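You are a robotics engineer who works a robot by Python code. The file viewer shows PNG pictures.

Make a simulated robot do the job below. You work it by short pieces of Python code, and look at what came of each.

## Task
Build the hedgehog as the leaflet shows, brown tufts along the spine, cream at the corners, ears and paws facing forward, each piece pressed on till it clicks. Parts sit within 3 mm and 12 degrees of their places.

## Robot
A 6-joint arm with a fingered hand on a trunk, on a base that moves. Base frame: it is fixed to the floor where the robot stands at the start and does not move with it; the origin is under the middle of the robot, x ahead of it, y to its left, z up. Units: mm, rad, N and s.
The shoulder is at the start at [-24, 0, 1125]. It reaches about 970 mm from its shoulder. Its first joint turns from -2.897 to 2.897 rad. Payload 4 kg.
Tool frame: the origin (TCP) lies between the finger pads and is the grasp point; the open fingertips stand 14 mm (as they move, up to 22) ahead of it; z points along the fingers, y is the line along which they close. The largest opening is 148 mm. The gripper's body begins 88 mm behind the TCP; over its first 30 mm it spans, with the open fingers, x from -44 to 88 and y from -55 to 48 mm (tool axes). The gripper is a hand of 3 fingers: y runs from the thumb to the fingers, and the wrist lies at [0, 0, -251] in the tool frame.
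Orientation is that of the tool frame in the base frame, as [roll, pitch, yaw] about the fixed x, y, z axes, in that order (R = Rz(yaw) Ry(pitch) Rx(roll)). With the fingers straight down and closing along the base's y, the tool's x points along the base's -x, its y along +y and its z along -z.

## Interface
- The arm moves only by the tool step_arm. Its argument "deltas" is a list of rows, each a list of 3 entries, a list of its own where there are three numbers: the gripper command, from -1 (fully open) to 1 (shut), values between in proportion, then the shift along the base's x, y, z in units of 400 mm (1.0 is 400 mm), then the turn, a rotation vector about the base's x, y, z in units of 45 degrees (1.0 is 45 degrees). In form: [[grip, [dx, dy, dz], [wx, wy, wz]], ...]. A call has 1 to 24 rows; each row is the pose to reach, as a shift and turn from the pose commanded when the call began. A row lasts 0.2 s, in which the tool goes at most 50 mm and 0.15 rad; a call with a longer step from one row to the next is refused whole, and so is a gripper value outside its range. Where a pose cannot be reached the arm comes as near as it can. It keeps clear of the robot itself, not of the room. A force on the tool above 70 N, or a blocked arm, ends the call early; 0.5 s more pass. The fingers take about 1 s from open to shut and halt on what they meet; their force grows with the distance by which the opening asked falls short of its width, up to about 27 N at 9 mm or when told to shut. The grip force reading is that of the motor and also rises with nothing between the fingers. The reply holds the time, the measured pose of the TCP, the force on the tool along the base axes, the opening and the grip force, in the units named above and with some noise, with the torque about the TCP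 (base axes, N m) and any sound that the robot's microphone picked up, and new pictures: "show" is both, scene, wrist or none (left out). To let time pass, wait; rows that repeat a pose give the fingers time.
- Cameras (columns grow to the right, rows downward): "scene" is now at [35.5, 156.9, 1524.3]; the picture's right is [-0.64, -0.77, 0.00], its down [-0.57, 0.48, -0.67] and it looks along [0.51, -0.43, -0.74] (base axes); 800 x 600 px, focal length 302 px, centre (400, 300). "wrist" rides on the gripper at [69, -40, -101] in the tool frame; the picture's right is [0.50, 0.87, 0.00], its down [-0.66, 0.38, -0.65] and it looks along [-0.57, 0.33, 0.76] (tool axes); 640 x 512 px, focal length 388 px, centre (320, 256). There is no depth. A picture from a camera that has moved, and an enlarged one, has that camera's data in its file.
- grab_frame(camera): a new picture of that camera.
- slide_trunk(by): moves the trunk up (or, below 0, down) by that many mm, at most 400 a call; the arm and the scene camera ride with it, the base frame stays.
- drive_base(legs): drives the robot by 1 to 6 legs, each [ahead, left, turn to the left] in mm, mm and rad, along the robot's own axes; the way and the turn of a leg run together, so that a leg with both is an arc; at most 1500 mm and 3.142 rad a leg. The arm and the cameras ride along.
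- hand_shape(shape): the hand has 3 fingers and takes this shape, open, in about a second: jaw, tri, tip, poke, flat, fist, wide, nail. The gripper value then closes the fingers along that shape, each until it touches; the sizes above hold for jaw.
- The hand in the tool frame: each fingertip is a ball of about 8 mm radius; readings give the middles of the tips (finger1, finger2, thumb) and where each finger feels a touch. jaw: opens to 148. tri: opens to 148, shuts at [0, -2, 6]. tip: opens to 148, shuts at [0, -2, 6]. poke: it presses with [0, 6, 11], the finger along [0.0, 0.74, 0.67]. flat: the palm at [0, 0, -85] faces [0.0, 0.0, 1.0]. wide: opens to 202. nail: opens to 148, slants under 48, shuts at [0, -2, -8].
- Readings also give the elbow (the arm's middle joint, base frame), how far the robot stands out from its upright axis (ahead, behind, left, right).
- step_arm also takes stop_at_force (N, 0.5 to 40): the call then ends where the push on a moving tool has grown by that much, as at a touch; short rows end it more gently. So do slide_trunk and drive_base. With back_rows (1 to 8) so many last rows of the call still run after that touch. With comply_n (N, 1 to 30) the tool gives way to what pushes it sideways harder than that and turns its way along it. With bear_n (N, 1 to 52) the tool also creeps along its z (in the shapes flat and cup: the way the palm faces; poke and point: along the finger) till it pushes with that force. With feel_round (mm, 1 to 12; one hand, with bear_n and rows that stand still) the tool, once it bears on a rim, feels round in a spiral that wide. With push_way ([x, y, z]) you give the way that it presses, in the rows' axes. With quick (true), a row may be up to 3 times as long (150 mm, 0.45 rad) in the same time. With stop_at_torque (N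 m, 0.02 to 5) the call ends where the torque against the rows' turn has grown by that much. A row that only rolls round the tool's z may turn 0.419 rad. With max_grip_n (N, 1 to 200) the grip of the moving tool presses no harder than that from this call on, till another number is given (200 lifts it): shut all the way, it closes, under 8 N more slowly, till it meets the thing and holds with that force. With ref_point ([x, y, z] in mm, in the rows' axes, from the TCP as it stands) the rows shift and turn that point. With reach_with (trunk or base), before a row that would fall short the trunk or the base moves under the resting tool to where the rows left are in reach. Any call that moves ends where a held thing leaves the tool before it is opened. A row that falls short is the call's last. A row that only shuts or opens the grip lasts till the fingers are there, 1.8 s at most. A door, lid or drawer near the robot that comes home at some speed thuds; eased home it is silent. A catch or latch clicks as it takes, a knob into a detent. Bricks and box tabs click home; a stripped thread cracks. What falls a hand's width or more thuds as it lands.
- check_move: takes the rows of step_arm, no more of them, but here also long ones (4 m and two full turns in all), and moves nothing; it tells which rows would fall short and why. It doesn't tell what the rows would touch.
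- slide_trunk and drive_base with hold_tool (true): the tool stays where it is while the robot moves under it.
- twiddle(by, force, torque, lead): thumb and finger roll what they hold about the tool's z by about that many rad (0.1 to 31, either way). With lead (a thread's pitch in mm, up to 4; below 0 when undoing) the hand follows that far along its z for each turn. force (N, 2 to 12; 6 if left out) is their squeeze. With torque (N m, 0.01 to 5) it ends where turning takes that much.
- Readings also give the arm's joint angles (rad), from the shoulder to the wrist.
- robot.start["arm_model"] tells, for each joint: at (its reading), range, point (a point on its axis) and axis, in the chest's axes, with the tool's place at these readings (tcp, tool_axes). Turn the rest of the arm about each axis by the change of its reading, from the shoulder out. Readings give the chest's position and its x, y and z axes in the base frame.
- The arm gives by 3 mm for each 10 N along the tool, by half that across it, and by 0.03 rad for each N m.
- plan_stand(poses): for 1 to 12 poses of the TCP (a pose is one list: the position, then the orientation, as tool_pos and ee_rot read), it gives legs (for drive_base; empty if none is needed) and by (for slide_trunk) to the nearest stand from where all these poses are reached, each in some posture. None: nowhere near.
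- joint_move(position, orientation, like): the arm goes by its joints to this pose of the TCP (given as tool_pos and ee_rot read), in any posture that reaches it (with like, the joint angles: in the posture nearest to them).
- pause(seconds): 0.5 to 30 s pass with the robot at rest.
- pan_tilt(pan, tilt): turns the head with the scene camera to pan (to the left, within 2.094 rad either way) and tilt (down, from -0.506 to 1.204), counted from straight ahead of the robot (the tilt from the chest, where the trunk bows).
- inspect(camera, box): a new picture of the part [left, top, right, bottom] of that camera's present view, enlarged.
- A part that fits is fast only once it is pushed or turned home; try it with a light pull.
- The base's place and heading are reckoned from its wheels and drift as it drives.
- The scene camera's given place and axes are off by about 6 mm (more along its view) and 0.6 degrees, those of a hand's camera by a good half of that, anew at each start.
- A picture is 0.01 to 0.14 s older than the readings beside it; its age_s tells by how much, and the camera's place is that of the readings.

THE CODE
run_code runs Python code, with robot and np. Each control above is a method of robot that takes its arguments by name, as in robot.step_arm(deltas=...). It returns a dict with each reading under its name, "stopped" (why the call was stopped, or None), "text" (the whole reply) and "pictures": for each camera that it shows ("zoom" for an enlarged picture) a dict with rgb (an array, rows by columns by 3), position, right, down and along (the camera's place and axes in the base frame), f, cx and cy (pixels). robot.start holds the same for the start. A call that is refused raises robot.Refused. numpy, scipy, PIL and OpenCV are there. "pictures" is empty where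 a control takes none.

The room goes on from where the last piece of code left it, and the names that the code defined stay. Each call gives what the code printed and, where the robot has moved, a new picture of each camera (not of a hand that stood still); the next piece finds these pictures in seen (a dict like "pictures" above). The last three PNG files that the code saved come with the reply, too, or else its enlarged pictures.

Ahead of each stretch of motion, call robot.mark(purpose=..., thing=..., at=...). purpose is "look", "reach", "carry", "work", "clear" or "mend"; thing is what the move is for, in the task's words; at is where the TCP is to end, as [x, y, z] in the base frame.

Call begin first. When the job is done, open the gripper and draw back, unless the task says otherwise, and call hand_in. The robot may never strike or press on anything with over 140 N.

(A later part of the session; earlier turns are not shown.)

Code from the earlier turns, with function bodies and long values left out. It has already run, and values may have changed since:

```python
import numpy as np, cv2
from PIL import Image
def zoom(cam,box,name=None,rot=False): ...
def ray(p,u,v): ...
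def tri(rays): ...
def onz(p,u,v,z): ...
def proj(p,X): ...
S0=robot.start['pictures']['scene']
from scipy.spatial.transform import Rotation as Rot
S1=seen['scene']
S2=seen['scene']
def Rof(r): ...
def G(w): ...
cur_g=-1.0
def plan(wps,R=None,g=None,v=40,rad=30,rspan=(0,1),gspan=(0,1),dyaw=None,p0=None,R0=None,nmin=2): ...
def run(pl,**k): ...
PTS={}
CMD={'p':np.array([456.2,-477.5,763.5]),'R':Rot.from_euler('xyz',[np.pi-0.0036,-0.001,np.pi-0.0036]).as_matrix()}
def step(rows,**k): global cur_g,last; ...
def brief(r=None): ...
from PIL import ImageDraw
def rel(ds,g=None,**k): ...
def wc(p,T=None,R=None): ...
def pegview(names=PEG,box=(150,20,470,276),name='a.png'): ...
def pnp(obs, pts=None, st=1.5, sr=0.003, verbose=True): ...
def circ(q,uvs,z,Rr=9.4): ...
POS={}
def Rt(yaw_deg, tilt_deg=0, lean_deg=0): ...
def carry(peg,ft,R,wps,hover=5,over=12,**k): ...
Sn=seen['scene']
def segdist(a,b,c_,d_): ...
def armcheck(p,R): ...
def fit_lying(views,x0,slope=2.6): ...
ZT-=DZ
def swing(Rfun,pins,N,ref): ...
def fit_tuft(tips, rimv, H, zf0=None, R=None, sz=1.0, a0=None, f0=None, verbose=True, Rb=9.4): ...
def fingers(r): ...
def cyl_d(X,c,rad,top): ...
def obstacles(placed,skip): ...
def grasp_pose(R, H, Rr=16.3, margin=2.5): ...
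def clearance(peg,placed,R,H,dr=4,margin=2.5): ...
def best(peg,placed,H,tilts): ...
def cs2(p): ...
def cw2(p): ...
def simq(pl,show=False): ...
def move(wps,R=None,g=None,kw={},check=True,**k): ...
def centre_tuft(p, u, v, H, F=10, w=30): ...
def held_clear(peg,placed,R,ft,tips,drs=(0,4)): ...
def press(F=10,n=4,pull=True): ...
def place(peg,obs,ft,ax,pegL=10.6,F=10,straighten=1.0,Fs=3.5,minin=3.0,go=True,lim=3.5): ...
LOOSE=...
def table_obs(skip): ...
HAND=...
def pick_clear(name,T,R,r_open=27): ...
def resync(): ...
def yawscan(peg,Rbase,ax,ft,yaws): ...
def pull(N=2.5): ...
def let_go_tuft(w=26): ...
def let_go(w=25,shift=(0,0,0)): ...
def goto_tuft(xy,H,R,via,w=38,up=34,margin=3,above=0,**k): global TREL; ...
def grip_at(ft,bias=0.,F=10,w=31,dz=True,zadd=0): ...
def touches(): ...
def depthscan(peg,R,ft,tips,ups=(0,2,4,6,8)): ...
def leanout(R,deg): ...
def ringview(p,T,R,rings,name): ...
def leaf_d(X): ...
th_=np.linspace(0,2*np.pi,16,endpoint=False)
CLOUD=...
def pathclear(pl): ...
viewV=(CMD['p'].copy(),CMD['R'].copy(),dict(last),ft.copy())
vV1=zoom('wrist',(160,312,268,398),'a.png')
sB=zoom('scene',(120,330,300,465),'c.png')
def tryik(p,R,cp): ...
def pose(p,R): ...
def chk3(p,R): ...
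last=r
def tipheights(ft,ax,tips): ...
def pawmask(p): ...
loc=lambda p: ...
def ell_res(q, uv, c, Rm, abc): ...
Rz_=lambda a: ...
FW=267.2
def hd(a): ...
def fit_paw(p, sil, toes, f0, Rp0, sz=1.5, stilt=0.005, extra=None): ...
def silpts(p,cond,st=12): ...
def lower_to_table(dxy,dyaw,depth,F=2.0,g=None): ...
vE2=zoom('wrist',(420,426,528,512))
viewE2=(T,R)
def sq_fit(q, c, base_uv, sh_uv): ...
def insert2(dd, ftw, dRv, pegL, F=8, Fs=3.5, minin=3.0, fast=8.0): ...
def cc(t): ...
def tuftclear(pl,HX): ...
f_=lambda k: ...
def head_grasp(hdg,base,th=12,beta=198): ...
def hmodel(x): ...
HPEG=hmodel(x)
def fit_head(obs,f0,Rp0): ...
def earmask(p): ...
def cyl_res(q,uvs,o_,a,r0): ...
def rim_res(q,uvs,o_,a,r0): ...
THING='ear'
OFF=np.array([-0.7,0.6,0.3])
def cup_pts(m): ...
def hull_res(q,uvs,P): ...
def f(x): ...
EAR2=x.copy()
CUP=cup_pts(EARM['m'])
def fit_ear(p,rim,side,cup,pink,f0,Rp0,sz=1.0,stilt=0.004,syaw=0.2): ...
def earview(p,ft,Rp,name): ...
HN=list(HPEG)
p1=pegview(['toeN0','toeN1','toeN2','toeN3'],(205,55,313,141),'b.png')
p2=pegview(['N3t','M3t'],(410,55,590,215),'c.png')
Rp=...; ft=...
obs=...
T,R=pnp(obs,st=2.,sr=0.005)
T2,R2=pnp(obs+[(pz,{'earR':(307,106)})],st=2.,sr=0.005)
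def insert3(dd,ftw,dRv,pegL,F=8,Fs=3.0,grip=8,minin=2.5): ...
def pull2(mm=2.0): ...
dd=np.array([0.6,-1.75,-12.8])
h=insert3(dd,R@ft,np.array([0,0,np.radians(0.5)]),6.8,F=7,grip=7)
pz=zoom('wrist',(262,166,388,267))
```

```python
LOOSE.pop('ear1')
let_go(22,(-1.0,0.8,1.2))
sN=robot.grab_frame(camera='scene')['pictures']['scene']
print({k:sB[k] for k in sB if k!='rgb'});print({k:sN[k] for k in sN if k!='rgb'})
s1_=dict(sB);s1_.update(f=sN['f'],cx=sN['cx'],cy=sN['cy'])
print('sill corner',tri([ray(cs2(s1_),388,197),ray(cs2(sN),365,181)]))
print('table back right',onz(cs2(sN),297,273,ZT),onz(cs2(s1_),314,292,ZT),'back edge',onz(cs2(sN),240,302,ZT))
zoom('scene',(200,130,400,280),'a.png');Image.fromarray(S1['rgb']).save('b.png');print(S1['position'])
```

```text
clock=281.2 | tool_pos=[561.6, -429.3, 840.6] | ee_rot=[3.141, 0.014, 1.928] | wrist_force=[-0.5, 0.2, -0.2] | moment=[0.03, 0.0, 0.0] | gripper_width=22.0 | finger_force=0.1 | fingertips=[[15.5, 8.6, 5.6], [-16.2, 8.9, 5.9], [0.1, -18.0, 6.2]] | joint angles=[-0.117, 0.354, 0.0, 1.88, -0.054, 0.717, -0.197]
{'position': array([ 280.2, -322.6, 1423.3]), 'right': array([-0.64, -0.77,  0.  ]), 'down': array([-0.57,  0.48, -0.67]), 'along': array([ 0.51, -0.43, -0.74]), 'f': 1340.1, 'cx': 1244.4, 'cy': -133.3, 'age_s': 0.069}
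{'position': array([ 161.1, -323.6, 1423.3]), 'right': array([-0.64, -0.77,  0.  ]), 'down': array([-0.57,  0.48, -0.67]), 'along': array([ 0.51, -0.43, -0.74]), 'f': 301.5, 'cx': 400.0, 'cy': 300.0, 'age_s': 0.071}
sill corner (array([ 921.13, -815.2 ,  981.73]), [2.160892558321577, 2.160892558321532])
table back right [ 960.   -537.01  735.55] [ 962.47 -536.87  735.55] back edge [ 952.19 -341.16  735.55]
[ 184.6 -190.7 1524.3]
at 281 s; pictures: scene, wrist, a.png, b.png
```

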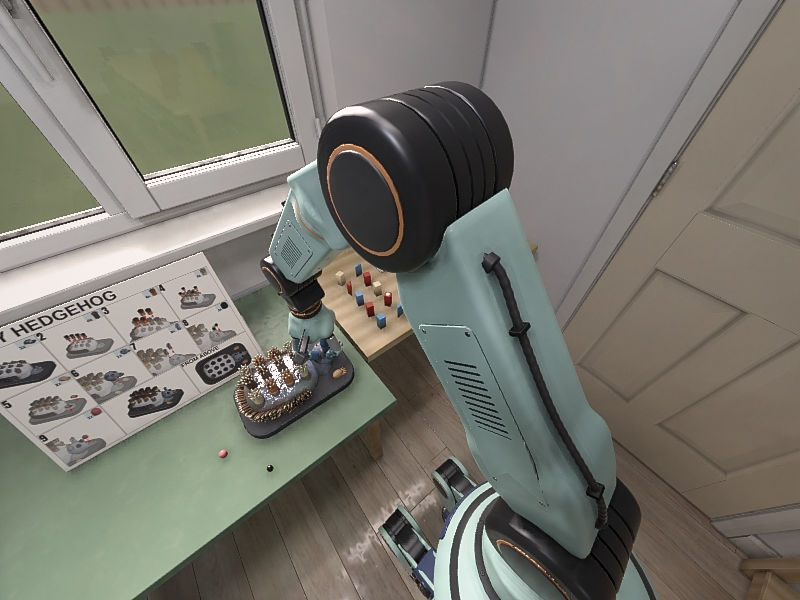

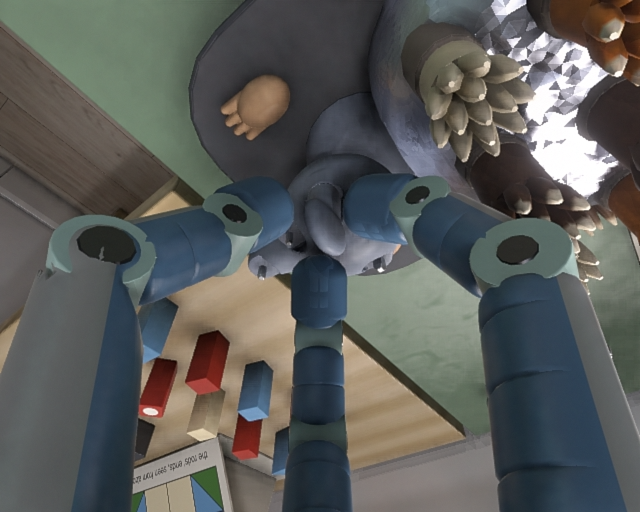

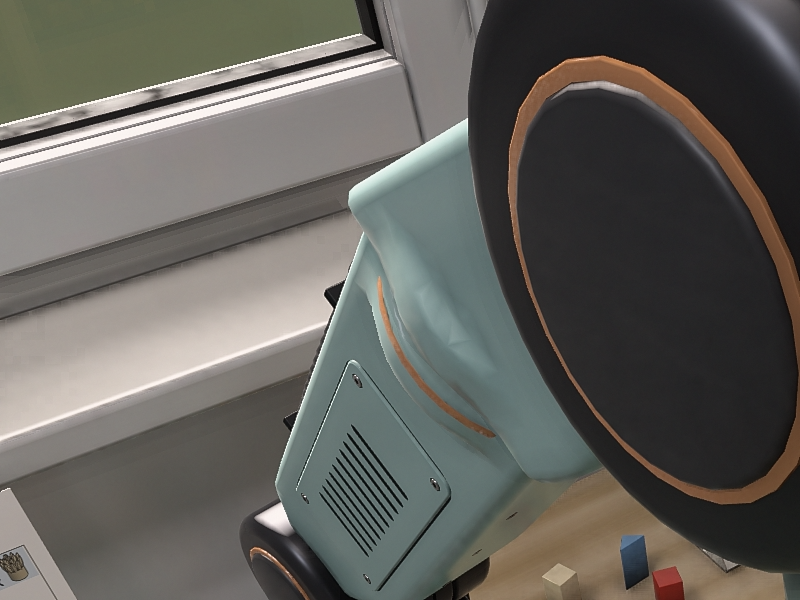

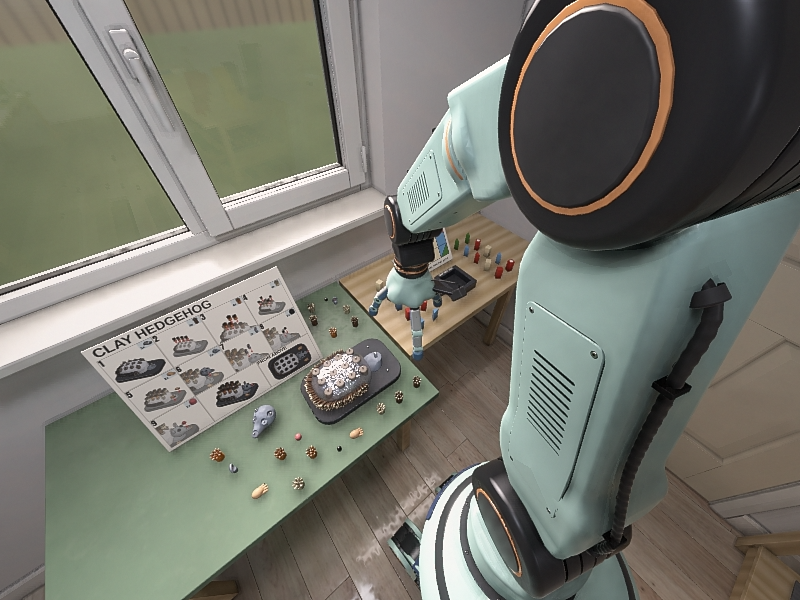

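```python
for nm,p in (('a',S0),('b',S2)):
    print(p['position'],p['along']);q=cs2(p);u,v=proj(q,np.array([921,-815,982.]));print(u,v)
    u0,v0=int(u)-100,int(v)-60
    Image.fromarray(p['rgb']).crop((u0,v0,u0+160,v0+120)).resize((800,600),Image.BICUBIC).save(nm+'.png');print(u0,v0)
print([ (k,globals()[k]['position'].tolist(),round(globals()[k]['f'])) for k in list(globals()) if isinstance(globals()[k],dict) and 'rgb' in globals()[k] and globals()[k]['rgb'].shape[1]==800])
```

```text
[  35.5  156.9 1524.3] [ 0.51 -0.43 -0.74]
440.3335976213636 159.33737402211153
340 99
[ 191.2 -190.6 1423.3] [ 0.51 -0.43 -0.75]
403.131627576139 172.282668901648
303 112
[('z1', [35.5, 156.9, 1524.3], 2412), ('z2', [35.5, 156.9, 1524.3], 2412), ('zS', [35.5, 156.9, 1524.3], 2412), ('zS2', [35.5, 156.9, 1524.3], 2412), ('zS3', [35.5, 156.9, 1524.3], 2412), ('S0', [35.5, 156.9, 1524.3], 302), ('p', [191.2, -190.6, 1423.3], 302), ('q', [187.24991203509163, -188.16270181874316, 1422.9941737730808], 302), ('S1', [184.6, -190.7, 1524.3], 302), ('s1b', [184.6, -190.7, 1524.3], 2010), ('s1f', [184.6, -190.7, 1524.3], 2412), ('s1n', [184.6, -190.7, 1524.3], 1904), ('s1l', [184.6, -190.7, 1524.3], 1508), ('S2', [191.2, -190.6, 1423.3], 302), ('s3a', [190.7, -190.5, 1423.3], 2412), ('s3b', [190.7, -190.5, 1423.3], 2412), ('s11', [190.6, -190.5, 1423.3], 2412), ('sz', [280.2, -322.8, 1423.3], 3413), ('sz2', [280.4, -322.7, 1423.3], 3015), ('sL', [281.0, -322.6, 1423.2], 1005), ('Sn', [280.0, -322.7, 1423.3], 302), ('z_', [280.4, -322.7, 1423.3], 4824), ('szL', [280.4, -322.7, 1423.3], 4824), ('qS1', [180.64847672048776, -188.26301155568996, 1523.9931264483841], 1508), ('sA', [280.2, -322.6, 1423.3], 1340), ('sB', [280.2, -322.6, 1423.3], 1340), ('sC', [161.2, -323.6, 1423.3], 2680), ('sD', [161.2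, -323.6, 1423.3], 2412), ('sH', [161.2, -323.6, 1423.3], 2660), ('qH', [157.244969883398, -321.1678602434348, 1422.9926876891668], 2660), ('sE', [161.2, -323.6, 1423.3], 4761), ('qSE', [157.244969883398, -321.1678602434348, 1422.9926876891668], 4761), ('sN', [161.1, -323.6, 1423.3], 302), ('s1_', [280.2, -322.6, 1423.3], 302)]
at 281 s; pictures: a.png, b.png
```

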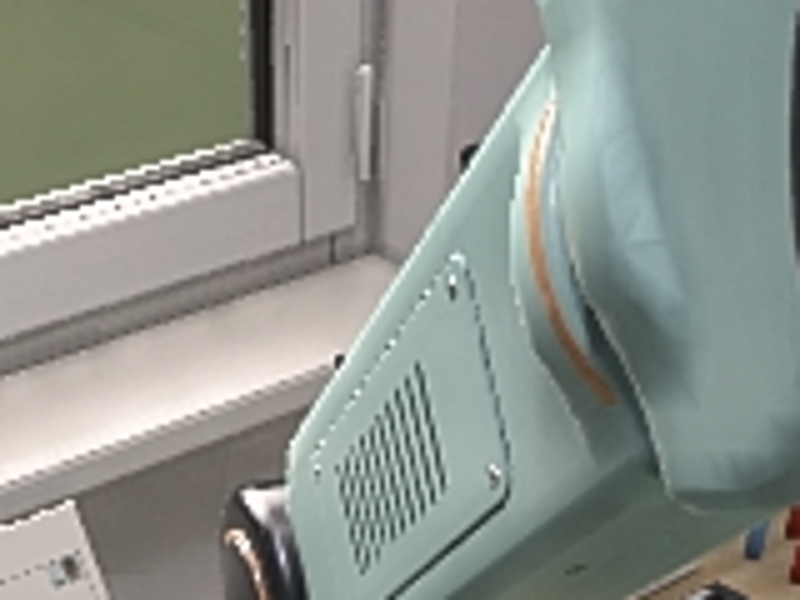

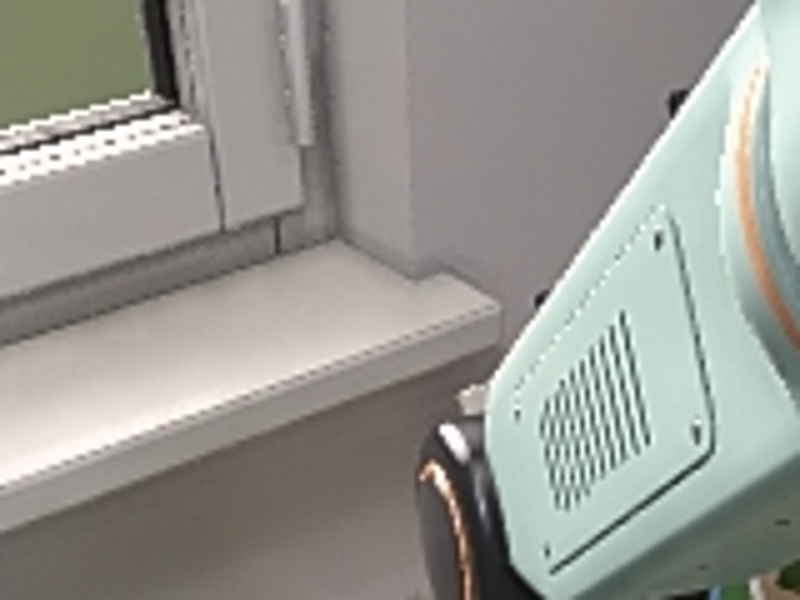

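```python
Image.fromarray(S1['rgb']).crop((290,130,450,250)).resize((800,600),Image.BICUBIC).save('a.png')
Image.fromarray(Sn['rgb']).crop((280,120,440,240)).resize((800,600),Image.BICUBIC).save('b.png')
X,e=tri([ray(cs2(S0),415.2,150),ray(cs2(S2),371.2,160)]);print(X,e)
for z in (X[2],X[2]-15,X[2]+15): print(z,onz(cs2(S2),402.4,172.6,z),onz(cs2(S2),386,167.8,z),onz(cs2(S2),303,209,z))
```

```text
[1028.33 -767.21 1000.3 ] [0.39266876197451983, 0.3926687619743079]
1000.295426770661 [ 890.36 -785.85 1000.3 ] [ 949.78 -767.89 1000.3 ] [ 897.75 -449.34 1000.3 ]
985.295426770661 [ 915.32 -807.06  985.3 ] [ 976.84 -788.47  985.3 ] [ 922.96 -458.61  985.3 ]
1015.295426770661 [ 865.41 -764.64 1015.3 ] [ 922.72 -747.32 1015.3 ] [ 872.54 -440.08 1015.3 ]
at 281 s; pictures: a.png, b.png
```

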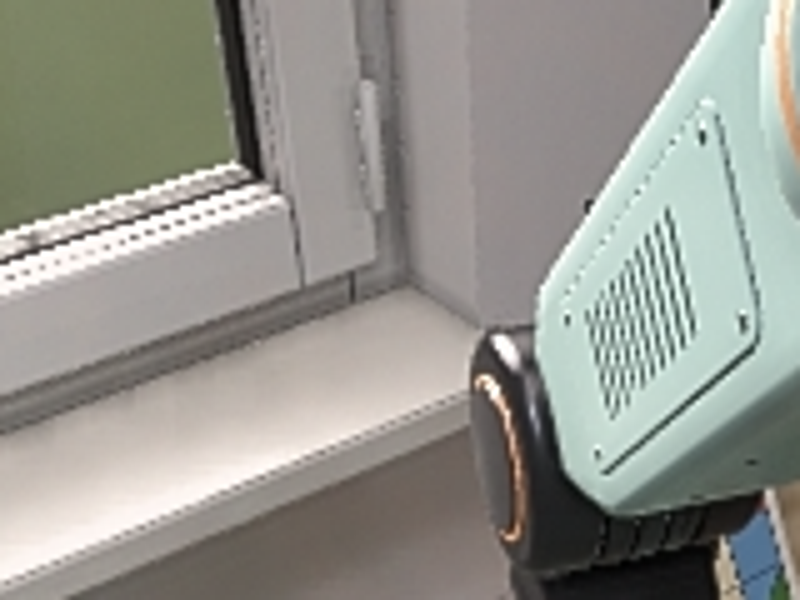

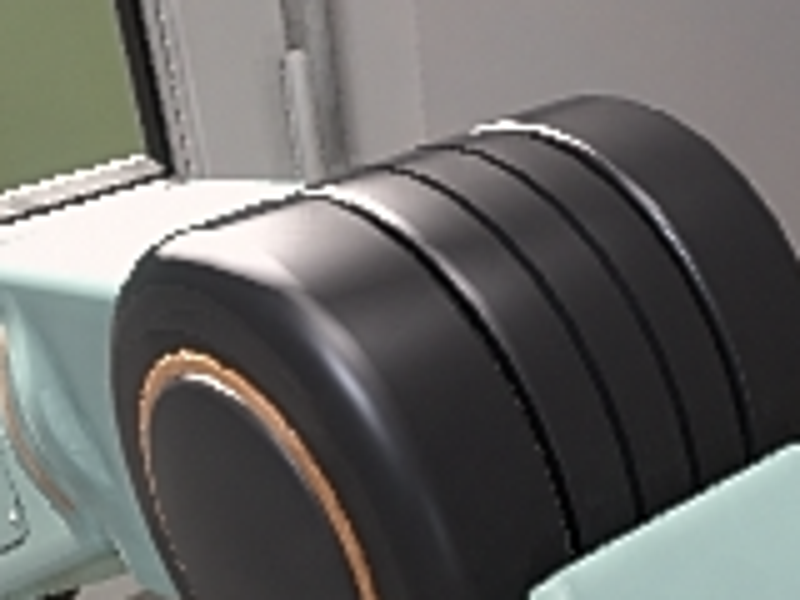

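```python
pS=zoom('scene',(230,215,390,335))
q=cs2(pS);im=Image.fromarray(pS['rgb']);d=ImageDraw.Draw(im)
Tt=np.array(last['tool_pos']);Rr_=Rof(last)
for z,rad,col in ((-251,45,(255,0,0)),(-200,35,(255,255,0)),(-160,35,(0,255,0)),(-120,45,(0,255,255))):
    for a in np.linspace(0,2*np.pi,48):
        u,v=proj(q,Tt+Rr_@[rad*np.cos(a),rad*np.sin(a),z]);d.ellipse([u-1.5,v-1.5,u+1.5,v+1.5],fill=col)
u,v=proj(q,Tt+Rr_@[0,0,-251]);d.ellipse([u-3,v-3,u+3,v+3],fill=(255,0,255))
im.save('a.png')
qE=wc(vE2,*viewE2);print([onz(qE,*uv,ZT) for uv in [(125,443),(440,385)]])
qV=wc(vV1,np.r_[POS['cC'],ZT]-viewV[1]@viewV[3],viewV[1])
print('eye2',circ(qV,[(225,208),(255,178),(290,157),(330,149),(365,154),(388,168)],ZT,5.5) )
qV2=dict(qV);qV2.update(f=388.,cx=320.,cy=256.);print([onz(qV2,*uv,ZT) for uv in [(215,505),(345,370),(640,60)]])
```

```text
[array([ 967.08, -528.09,  735.55]), array([ 969.62, -467.99,  735.55])]
eye2 (array([ 900.13, -450.04]), array([ 0.45, -0.13, -0.18, -0.11,  0.1 ,  0.3 ]))
[array([ 961.47, -521.5 ,  735.55]), array([ 965.13, -429.  ,  735.55]), array([ 971.5 , -222.95,  735.55])]
at 281 s; pictures: a.png
```

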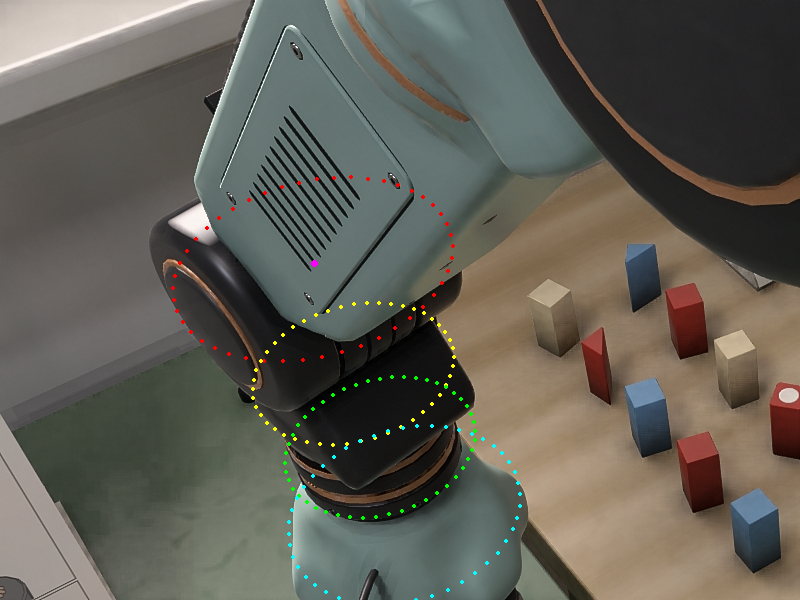

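```python
POS['eye2']=np.array([900.1,-450.0]);POS['ear2']=EAR2[12:14].copy()
robot.mark(purpose='reach',thing='ear',at=[865.5,-465.,761.])
p0=CMD['p'].copy()
r=move([p0+[0,0,48]],Rt(102),G(30),rspan=(0.6,1),gspan=(0.55,1),check=False);brief()
r=robot.drive_base(legs=[[110,0,0]]);last=r;brief();print(r['robot x, y, heading'],r['chest position'])
CP=np.array(r['chest position']);CR=np.array(r['chest axes']).T
CMD['p']=np.array(last['tool_pos']);CMD['R']=Rof(last)
pn=pegview(HN+['toeN0','toeF0','toeF3','N3t','F3t','M3t'],(0,0,640,512),'a.png')
sS=zoom('scene',(300,150,420,240),'b.png')
```

```text
clock=282.3 | tool_pos=[563.3, -427.8, 890.0] | ee_rot=[-3.141, -0.001, 1.78] | wrist_force=[-0.6, -0.4, 0.9] | moment=[0.02, 0.0, 0.03] | gripper_width=30.6 | finger_force=0.0 | fingertips=[[19.3, 11.3, 6.3], [-19.2, 10.7, 5.8], [-0.3, -23.3, 5.5]] | joint angles=[-0.11, 0.276, 0.0, 1.841, -0.028, 0.838, -0.077]
clock=283.8 | tool_pos=[673.4, -427.5, 888.8] | ee_rot=[-3.139, -0.001, 1.782] | wrist_force=[-0.4, -0.3, -0.2] | moment=[0.0, 0.01, 0.02] | gripper_width=30.6 | finger_force=0.0 | fingertips=[[19.3, 11.3, 6.3], [-20.2, 11.6, 5.5], [-0.3, -23.3, 5.5]] | joint angles=[-0.11, 0.278, 0.0, 1.84, -0.028, 0.838, -0.079]
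[231.7, -476.7, 0.009] [162.1, -480.8, 1029.6]
at 284 s; pictures: scene, wrist, a.png, b.png
```

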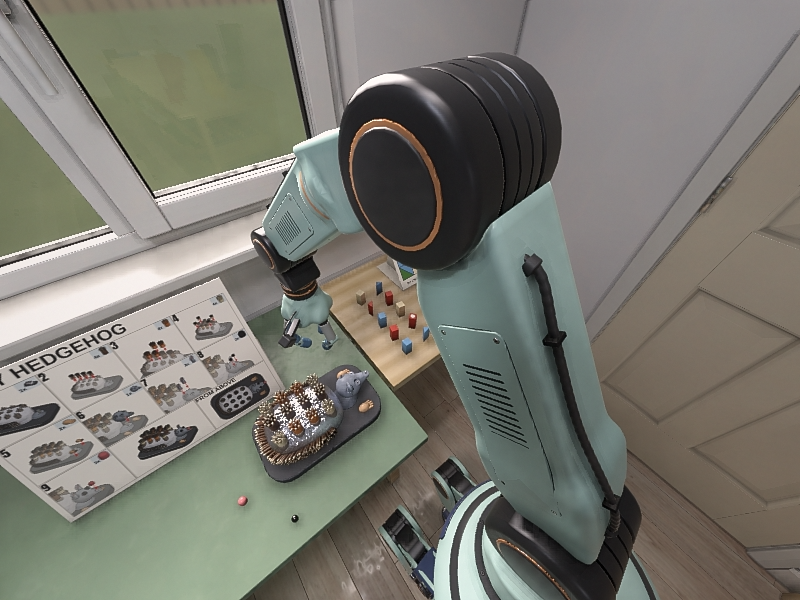

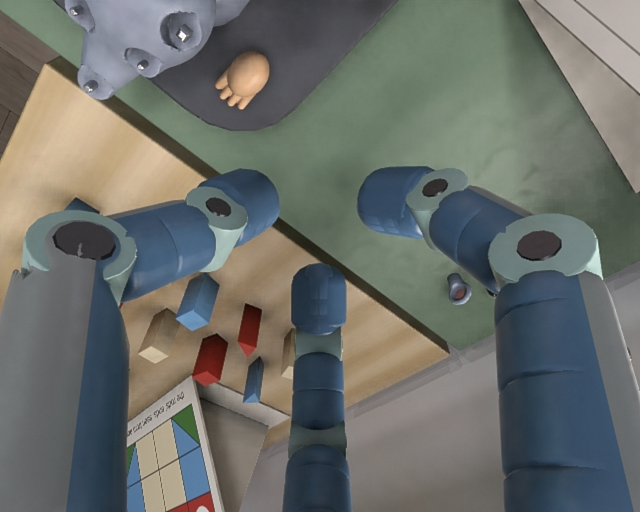

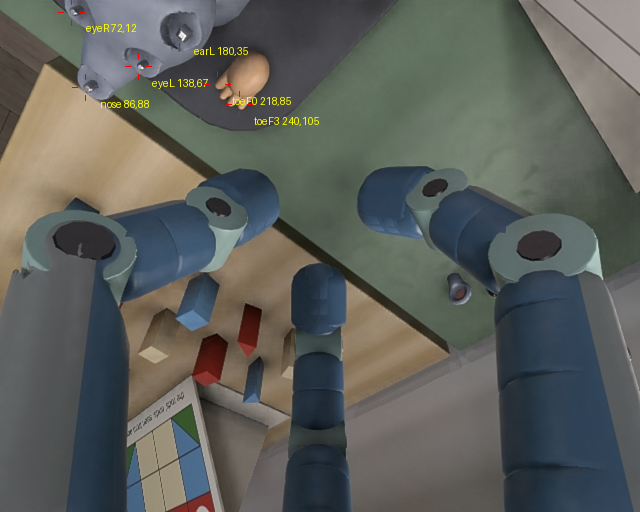

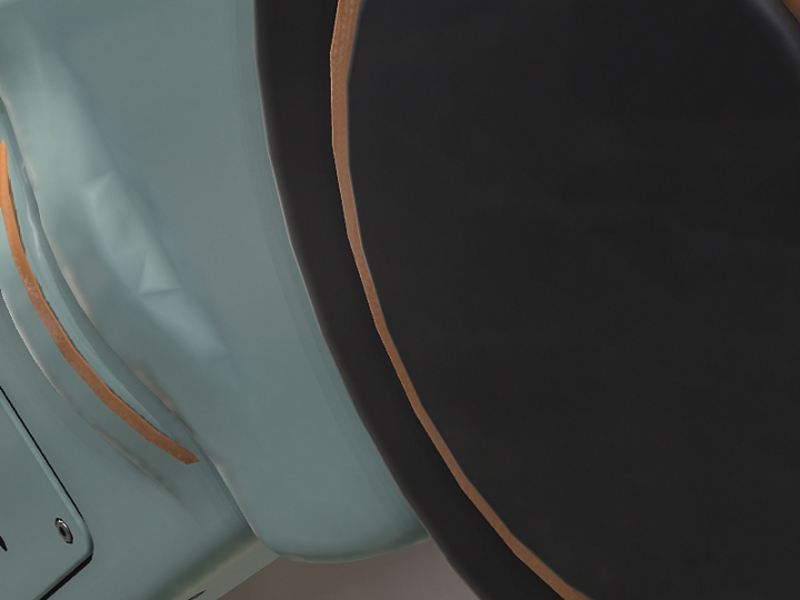

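```python
p1=pegview(HN,(60,0,220,128),'a.png')
p2=zoom('wrist',(405,245,513,331),'b.png')
p3=pegview(['toeF%d'%i for i in range(4)],(190,40,298,126),'c.png')
WR=np.vstack([np.c_[rad*np.cos(th_),rad*np.sin(th_),np.full(16,z)] for z,rad in ((-150,42),(-175,36),(-200,38),(-225,40),(-251,42),(-280,40))])
CLOUD2=np.vstack([CLOUD[:len(HAND)+72],CLOUD[-6:],WR,np.c_[50*np.cos(th_),50*np.sin(th_),np.full(16,-120)]])
def sillclear(pl):
    out=[]
    for g,d,r_ in pl:
        X=CLOUD2@(r_.as_matrix()@CMD['R']).T+CMD['p']-OFF+d
        ds=np.hypot(np.maximum(905-X[:,0],0),np.maximum(np.maximum(955-X[:,2],X[:,2]-1000),0))
        out.append((int(ds.min()),int(964-X[:,0].max())))
    print('sill,wall',out)
RF=Rt(30.3,5,180);T_=np.r_[POS['ear2'],ZT+21]+1.2*hd(180)-RF@[0,0,4.5]+OFF
p0=CMD['p'].copy();wps=[np.array([740,-472,850.]),np.array([835,-472,805.]),T_+[-3,0,36],T_]
pl=plan(wps,RF,G(34),p0=p0,R0=CMD['R'],rad=25,v=45,rspan=(0.0,0.8));simq(pl);pathclear(pl);sillclear(pl);print([(p0+d).round(0).tolist() for g,d,_ in pl])
```

```text
rows 15 max err 0.0 min|q6| 0.81 q4 max 1.83 q7 -0.06 1.07 max step 0.15 end [-0.02  0.86  0.    1.12 -0.01  0.88  1.07]
leaflet [102, 98, 93, 91, 98, 76, 53, 43, 46, 51, 52, 49, 49, 49, 49]
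sill,wall [(178, 237), (171, 230), (161, 220), (149, 208), (133, 192), (115, 174), (96, 153), (76, 129), (57, 106), (43, 84), (27, 63), (22, 51), (22, 49), (21, 48), (21, 48)]
[[677.0, -430.0, 887.0], [683.0, -434.0, 883.0], [694.0, -441.0, 877.0], [707.0, -450.0, 869.0], [725.0, -462.0, 859.0], [744.0, -470.0, 849.0], [764.0, -472.0, 838.0], [785.0, -472.0, 829.0], [806.0, -472.0, 819.0], [828.0, -472.0, 809.0], [848.0, -468.0, 801.0], [859.0, -465.0, 787.0], [862.0, -465.0, 774.0], [863.0, -465.0, 765.0], [863.0, -465.0, 761.0]]
at 284 s; pictures: a.png, b.png, c.png
```

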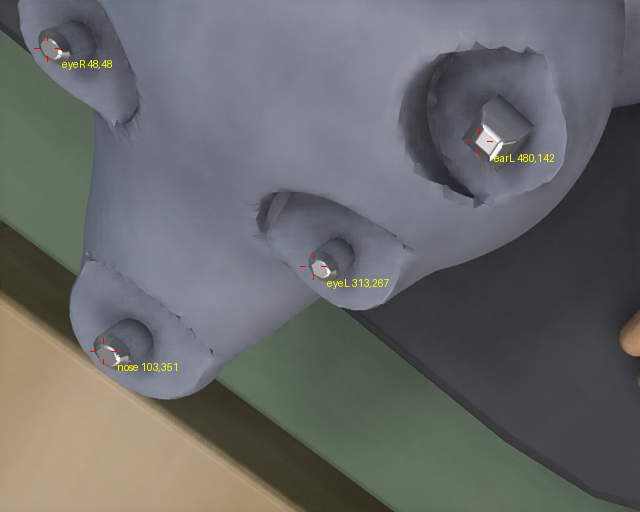

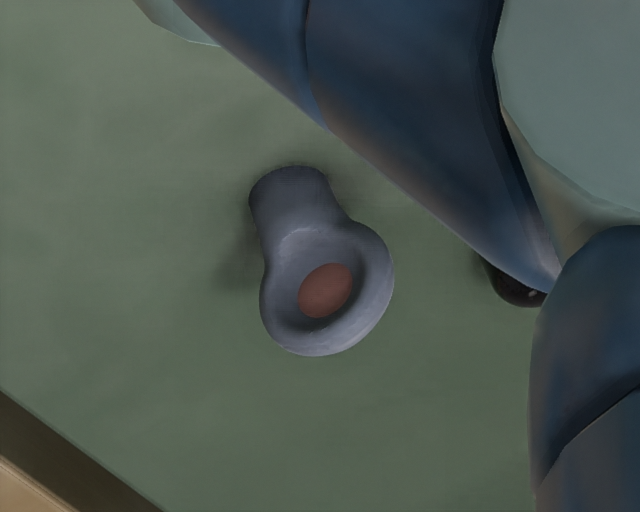

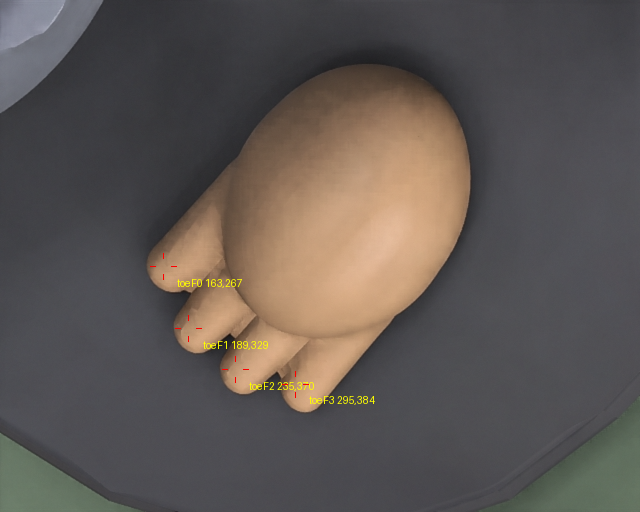

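```python
obs=[(p1,{'eyeR':(52,49),'eyeL':(319,269),'nose':(108,356),'earL':(489,142)}),(p3,{'toeF0':(171,268),'toeF1':(197,330),'toeF2':(243,371),'toeF3':(305,389)})]
T,R=pnp(obs,st=3.,sr=0.005);OFF=CMD['p']-T;print(OFF)
f0=R.T@(np.r_[POS['ear2'],ZT]-T)
ft,Rp=fit_ear(p2,[(254,185),(272,172),(295,166),(318,171)],[(252,215),(258,235),(332,192),(338,205)],[(261,290),(262,320),(280,345),(315,356),(350,346),(380,320),(394,285),(390,255),(372,229)],(326,290),f0,R.T@Rz_(np.radians(180.3)),sz=0.7)
X=T+R@ft;Rw=R@Rp;h2=np.degrees(np.arctan2(Rw[1,0],Rw[0,0]))%360;print(X,h2)
if np.linalg.norm(X[:2]-POS['ear2'])<5 and abs(h2-180.3)<10:
    h2=(h2+180.3)/2;POS['ear2']=(POS['ear2']+X[:2])/2
    RF=Rt(h2-150,5,180);T_=np.r_[POS['ear2'],ZT+21]+1.2*hd(180)-RF@[0,0,4.5]+OFF+[0,0,1]
    wps=[np.array([740,-472,850.]),np.array([835,-472,805.]),T_+[-3,0,36],T_]
    r=move(wps,RF,G(34),rad=25,v=45,rspan=(0.0,0.8));brief()
    pz=zoom('wrist',(262,166,388,267));Image.fromarray(np.clip(pz['rgb']*1.7,0,255).astype(np.uint8)).save('a.png')
```

```text
pnp dT [-1.02 -1.25 -1.27] dR [ 1.83 -3.25 -1.37] res px [-0.02  0.31  0.81 -0.1  -0.78 -1.27 -0.8   0.51  0.62  0.92 -0.03  0.91  0.71  0.9  -0.62 -2.4 ]
[0.32 1.85 1.57]
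foot [-78.83 181.66 152.36] exp [-75.4  180.59 151.69] rot deg [ 0.32  0.06 -1.2 ] rms 0.69
[ 867.25 -468.27  734.88] 179.10135882119812
rows 16 max err 0.0 min|q6| 0.81 q4 max 1.83 q7 -0.06 1.08 max step 0.14 end [-0.02  0.87  0.    1.11 -0.01  0.89  1.08]
clock=287.4 | tool_pos=[863.9, -464.1, 763.7] | ee_rot=[3.097, -0.073, 0.518] | wrist_force=[0.4, 0.9, -1.2] | moment=[0.0, 0.01, -0.02] | gripper_width=33.8 | finger_force=0.1 | fingertips=[[21.2, 11.5, 6.0], [-21.2, 11.1, 5.7], [0.2, -24.8, 6.2]] | joint angles=[-0.019, 0.866, 0.0, 1.114, -0.01, 0.888, 1.086]
at 287 s; pictures: scene, wrist, a.png
```

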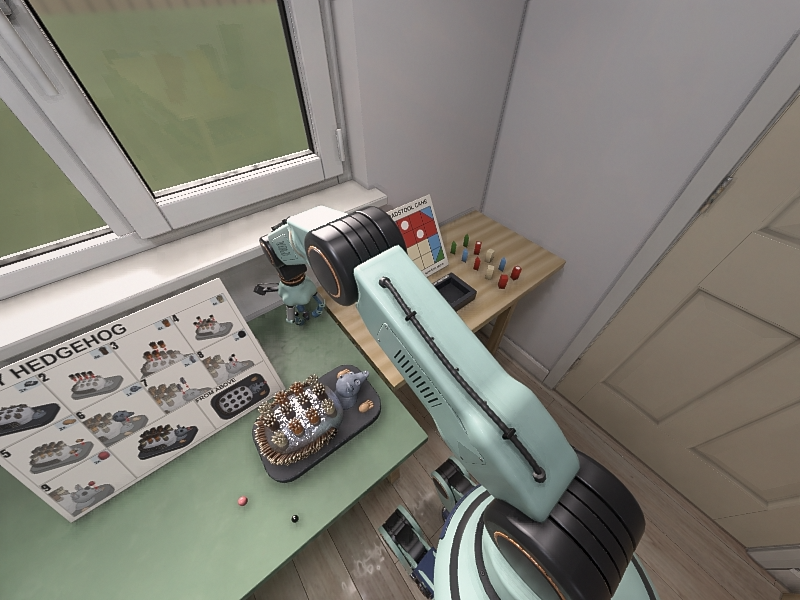

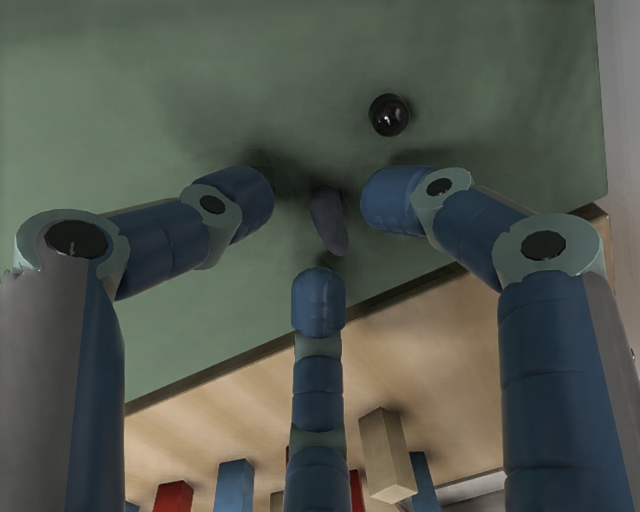

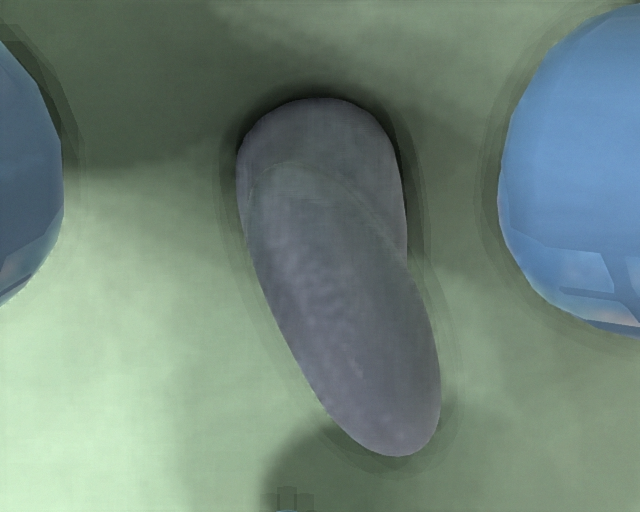

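```python
R0=CMD['R'];f0=R0.T@(np.r_[POS['ear2'],ZT]-(CMD['p']-OFF))
ft,Rp=fit_ear(pz,[(243,140),(265,115),(295,101),(325,98),(355,106),(380,124)],[(236,185),(402,185),(406,230)],[(248,248),(262,285),(280,328),(303,372),(330,415),(360,444),(395,456),(420,450),(436,425),(441,390),(436,350),(425,310),(412,277)],None,f0,R0.T@Rz_(np.radians(h2)),sz=1.2)
Rw=R0@Rp;h3=np.degrees(np.arctan2(Rw[1,0],Rw[0,0]))%360;print(h3,R0@ft)
viewEy=(np.r_[POS['ear2'],ZT]-R0@ft,R0.copy());vEy=zoom('wrist',(335,72,443,158),'b.png')
d=R0@(ft+Rp@[0,0,21]-np.array([1.39,0.8,4.5]));print(d)
if np.linalg.norm(d)<5 and abs(h3-h2)<8:
    dd=list(map(float,d/400));rv=[0,0,float((h3-h2)/45)]
    r=step([[G(26),dd,rv],[G(19),dd,rv],[G(14),dd,rv],[1.0,dd,rv]],max_grip_n=8);brief()
    r=rel([[0,0,3],[-0.5,0,8]],max_grip_n=4);brief()
    Rp=CMD['R'].T@Rw;ft=np.array([1.39,0.8,4.5])-Rp@[0,0,21]
    pz=zoom('wrist',(262,166,388,267));Image.fromarray(np.clip(pz['rgb']*1.7,0,255).astype(np.uint8)).save('a.png')
```

```text
foot [ 1.83  1.02 28.33] exp [-0.63 -0.36 26.52] rot deg [-0.02 -0.23 -0.42] rms 1.03
179.28364550808425 [  4.56   0.02 -28.04]
[ 2.65  0.01 -2.7 ]
clock=289.5 | tool_pos=[867.0, -463.8, 760.4] | ee_rot=[3.096, -0.074, 0.509] | wrist_force=[-0.3, -0.3, 0.1] | moment=[0.02, -0.01, -0.02] | gripper_width=13.6 | finger_force=7.8 | fingertips=[[10.2, 6.2, 4.0], [-9.7, 4.3, 4.1], [1.4, -11.9, 4.8]] | joint angles=[-0.019, 0.878, 0.0, 1.098, -0.012, 0.892, 1.094]
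   stopped: None {'mean force': [0.02, 0.29, 0.16], 'touch': [[5.1, 2.6, 5.2], [-3.1, 5.7, 4.8], [1.6, -6.3, 5.1]]}
clock=290.4 | tool_pos=[867.0, -465.0, 767.6] | ee_rot=[3.096, -0.074, 0.509] | wrist_force=[1.1, 0.3, 0.6] | moment=[0.0, 0.02, 0.01] | gripper_width=15.3 | finger_force=3.8 | fingertips=[[11.3, 6.6, 4.2], [-8.9, 5.5, 4.1], [-0.6, -12.4, 3.8]] | joint angles=[-0.019, 0.866, 0.0, 1.1, -0.012, 0.902, 1.094]
   stopped: None {'touch': [[5.3, 2.7, 4.8], [-3.1, 6.5, 5.1], [3.0, -7.2, 3.8]]}
at 290 s; pictures: scene, wrist, b.png, a.png
```

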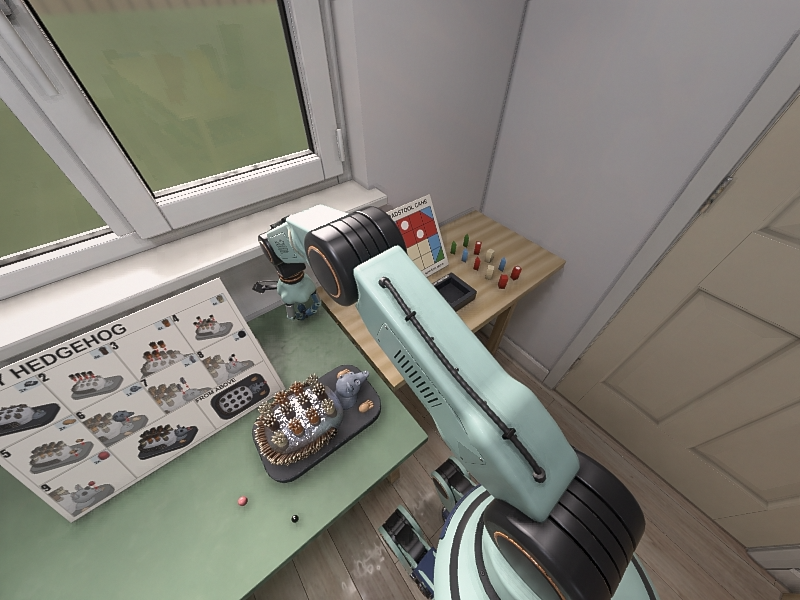

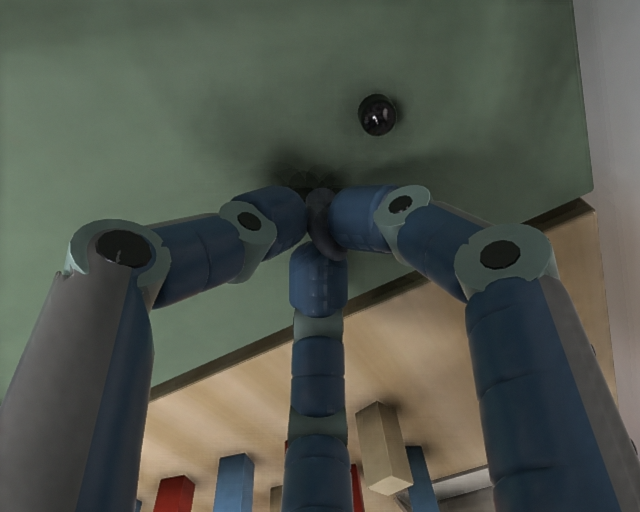

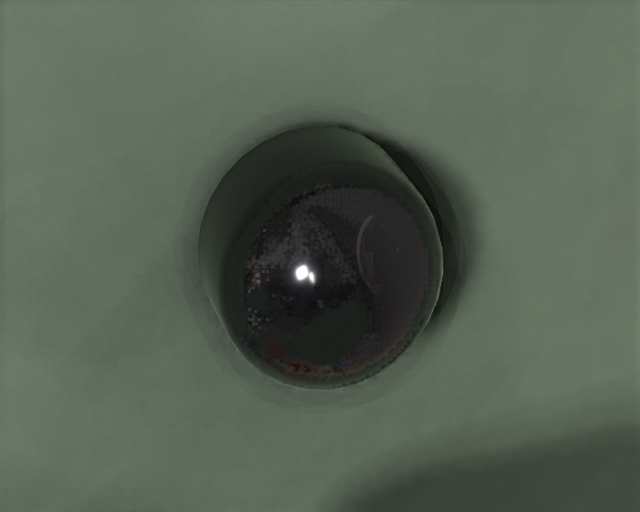

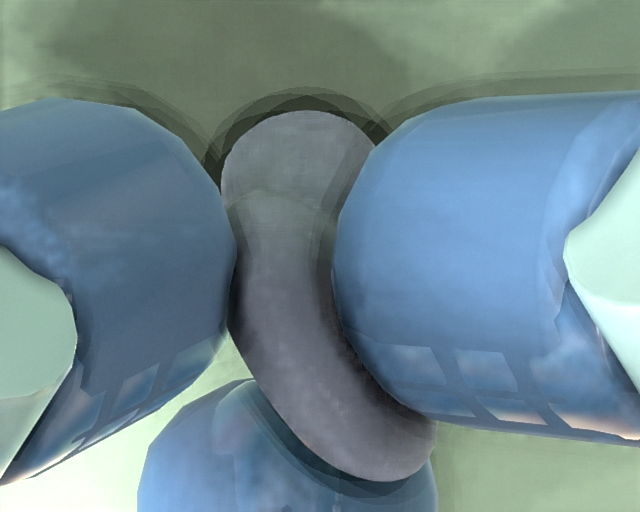

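```python
ft,Rp=fit_ear(pz,[(226,160),(245,131),(275,115),(305,110),(340,117),(365,135)],[(221,190)],[(228,328),(242,358),(257,382),(282,420),(310,450),(345,473),(380,482),(408,478),(428,461),(436,435)],None,ft,Rp,sz=0.6,stilt=0.06,syaw=0.1)
Rw=CMD['R']@Rp;print('heading',np.degrees(np.arctan2(Rw[1,0],Rw[0,0]))%360,'up',Rw[:,2])
print((np.array([[5.2,2.65,5.0],[-3.1,6.1,5.0],[2.3,-6.75,4.45]])-ft)@Rp)
earview(pz,ft,Rp,'a.png')
RP=Rz_(np.radians(FW))@Rp.T
rr=np.linalg.norm(np.array(last['fingertips'])[:,:2],axis=1);HX=np.vstack([fingers(rr[i])[i] for i in range(3)]+[HAND]);HH=np.vstack([HX,ft+Rp@[0,0,9]])
OFF=np.array([0.3,1.5,1.2])
P_=PTS['earL']+OFF-RP@ft+[0,0,13];p0=CMD['p'].copy()
wps=[p0+[-8,-2,35],np.array([760,-470,835.]),np.array([650,-445,875.]),P_+[3,0,14],P_]
pl=plan(wps,RP,p0=p0,R0=CMD['R'],rad=25,v=45,rspan=(0.08,0.9));simq(pl);tuftclear(pl,HH);pathclear(pl);sillclear(pl)
EARN=np.r_[PTS['earR'][:2],809.6]+CUP[::7]@Rz_(np.radians(FW)).T
Tf=PTS['earL']-[0,0,6.8]-RP@ft
for r_o in (12,17):
    X=fingers(r_o).reshape(-1,3)@RP.T+Tf;print('to other ear',np.linalg.norm(X[:,None]-EARN[None],axis=2).min()-9)
```

```text
foot [ 2.06 -0.19 25.57] exp [-0.27 -0.15 25.41] rot deg [-2.36  2.38  9.14] rms 0.68
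heading 188.37236185734352 up [-0.03 -0.04  1.  ]
[[-3.    0.45 20.78]
 [ 3.51  6.64 20.8 ]
 [ 3.08 -7.3  20.65]]
rows 17 max err 0.0 min|q6| 0.57 q4 max 2.16 q7 -0.26 1.09 max step 0.15 end [-0.1   0.16  0.    2.16  0.03  0.57 -0.24]
tufts [197, 196, 193, 184, 161, 138, 117, 100, 87, 77, 69, 57, 41, 31, 25, 20, 18]
leaflet [51, 51, 52, 48, 45, 43, 49, 67, 96, 101, 109, 121, 136, 147, 153, 154, 154]
sill,wall [(18, 44), (20, 46), (20, 52), (31, 67), (45, 89), (66, 115), (90, 143), (113, 171), (136, 195), (159, 218), (181, 240), (204, 263), (225, 284), (241, 300), (253, 312), (258, 317), (259, 318)]
to other ear 4.673909825739404
to other ear 3.767998696275246
at 290 s; pictures: a.png
```

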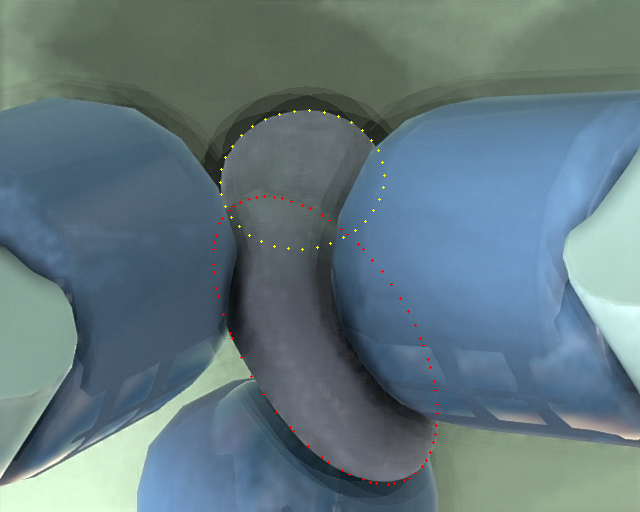

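```python
robot.mark(purpose='carry',thing='ear',at=[float(x) for x in P_-[0,0,20]])
r=run(pl);brief()
pz=zoom('wrist',(262,160,394,266));Image.fromarray(np.clip(pz['rgb']*1.3,0,255).astype(np.uint8)).save('b.png')
pn=pegview(HN+['toeN0','toeN3','N3t','F3t','M3t','toeF0'],(0,0,640,512),'a.png')
```

```text
clock=294.1 | tool_pos=[601.2, -430.4, 856.9] | ee_rot=[3.07, -0.024, 1.89] | wrist_force=[-0.4, -0.4, -0.1] | moment=[-0.01, 0.01, 0.0] | gripper_width=15.5 | finger_force=4.2 | fingertips=[[11.3, 6.6, 4.2], [-8.9, 5.5, 4.1], [-0.6, -12.4, 3.8]] | joint angles=[-0.098, 0.159, 0.0, 2.171, 0.038, 0.56, -0.25]
   stopped: None {'touch': [[4.8, 3.2, 4.8], [-2.9, 6.6, 5.3], [2.8, -7.2, 5.2]]}
at 294 s; pictures: scene, wrist, b.png, a.png
```

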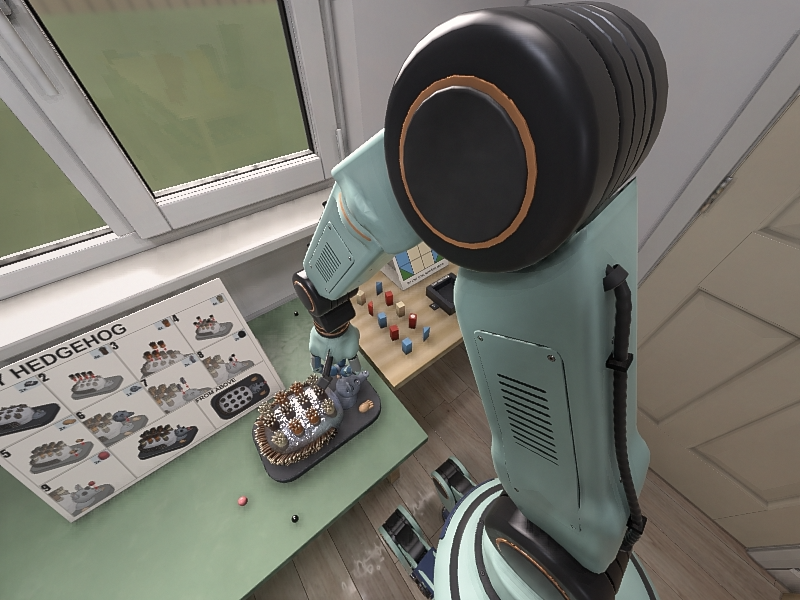

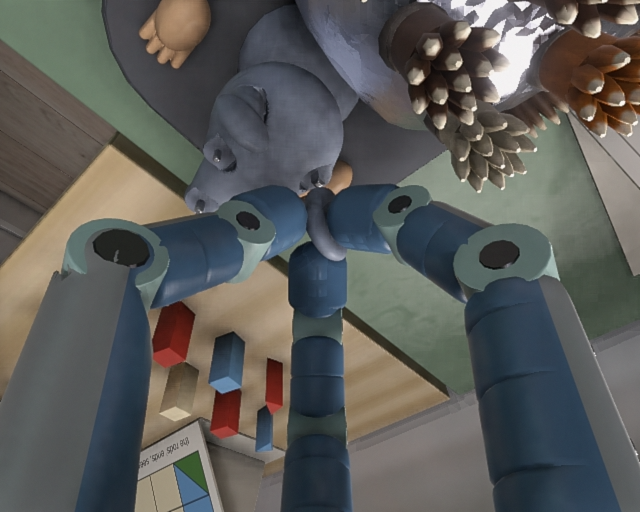

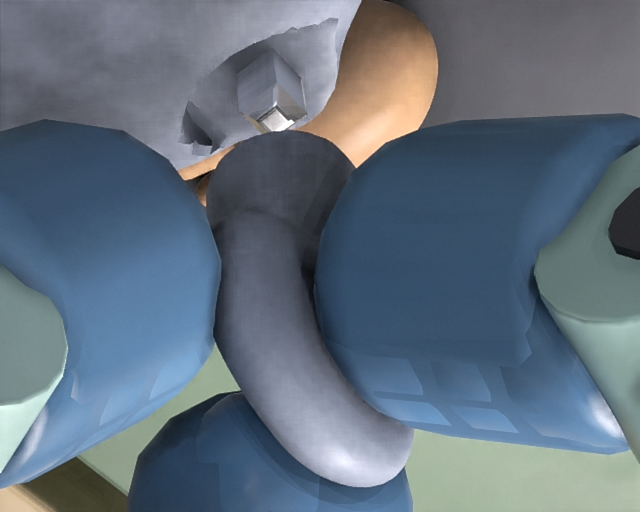

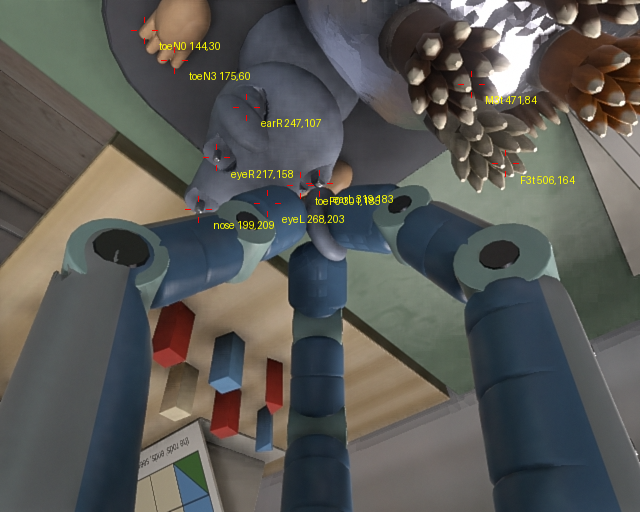

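```python
p1=pegview(HN,(165,130,285,226),'a.png')
p2=pegview(['M3t','F3t'],(410,50,570,178),'b.png')
p3=pegview(['toeN%d'%i for i in range(4)],(120,0,228,86),'c.png')
```

```text
at 294 s; pictures: a.png, b.png, c.png
```

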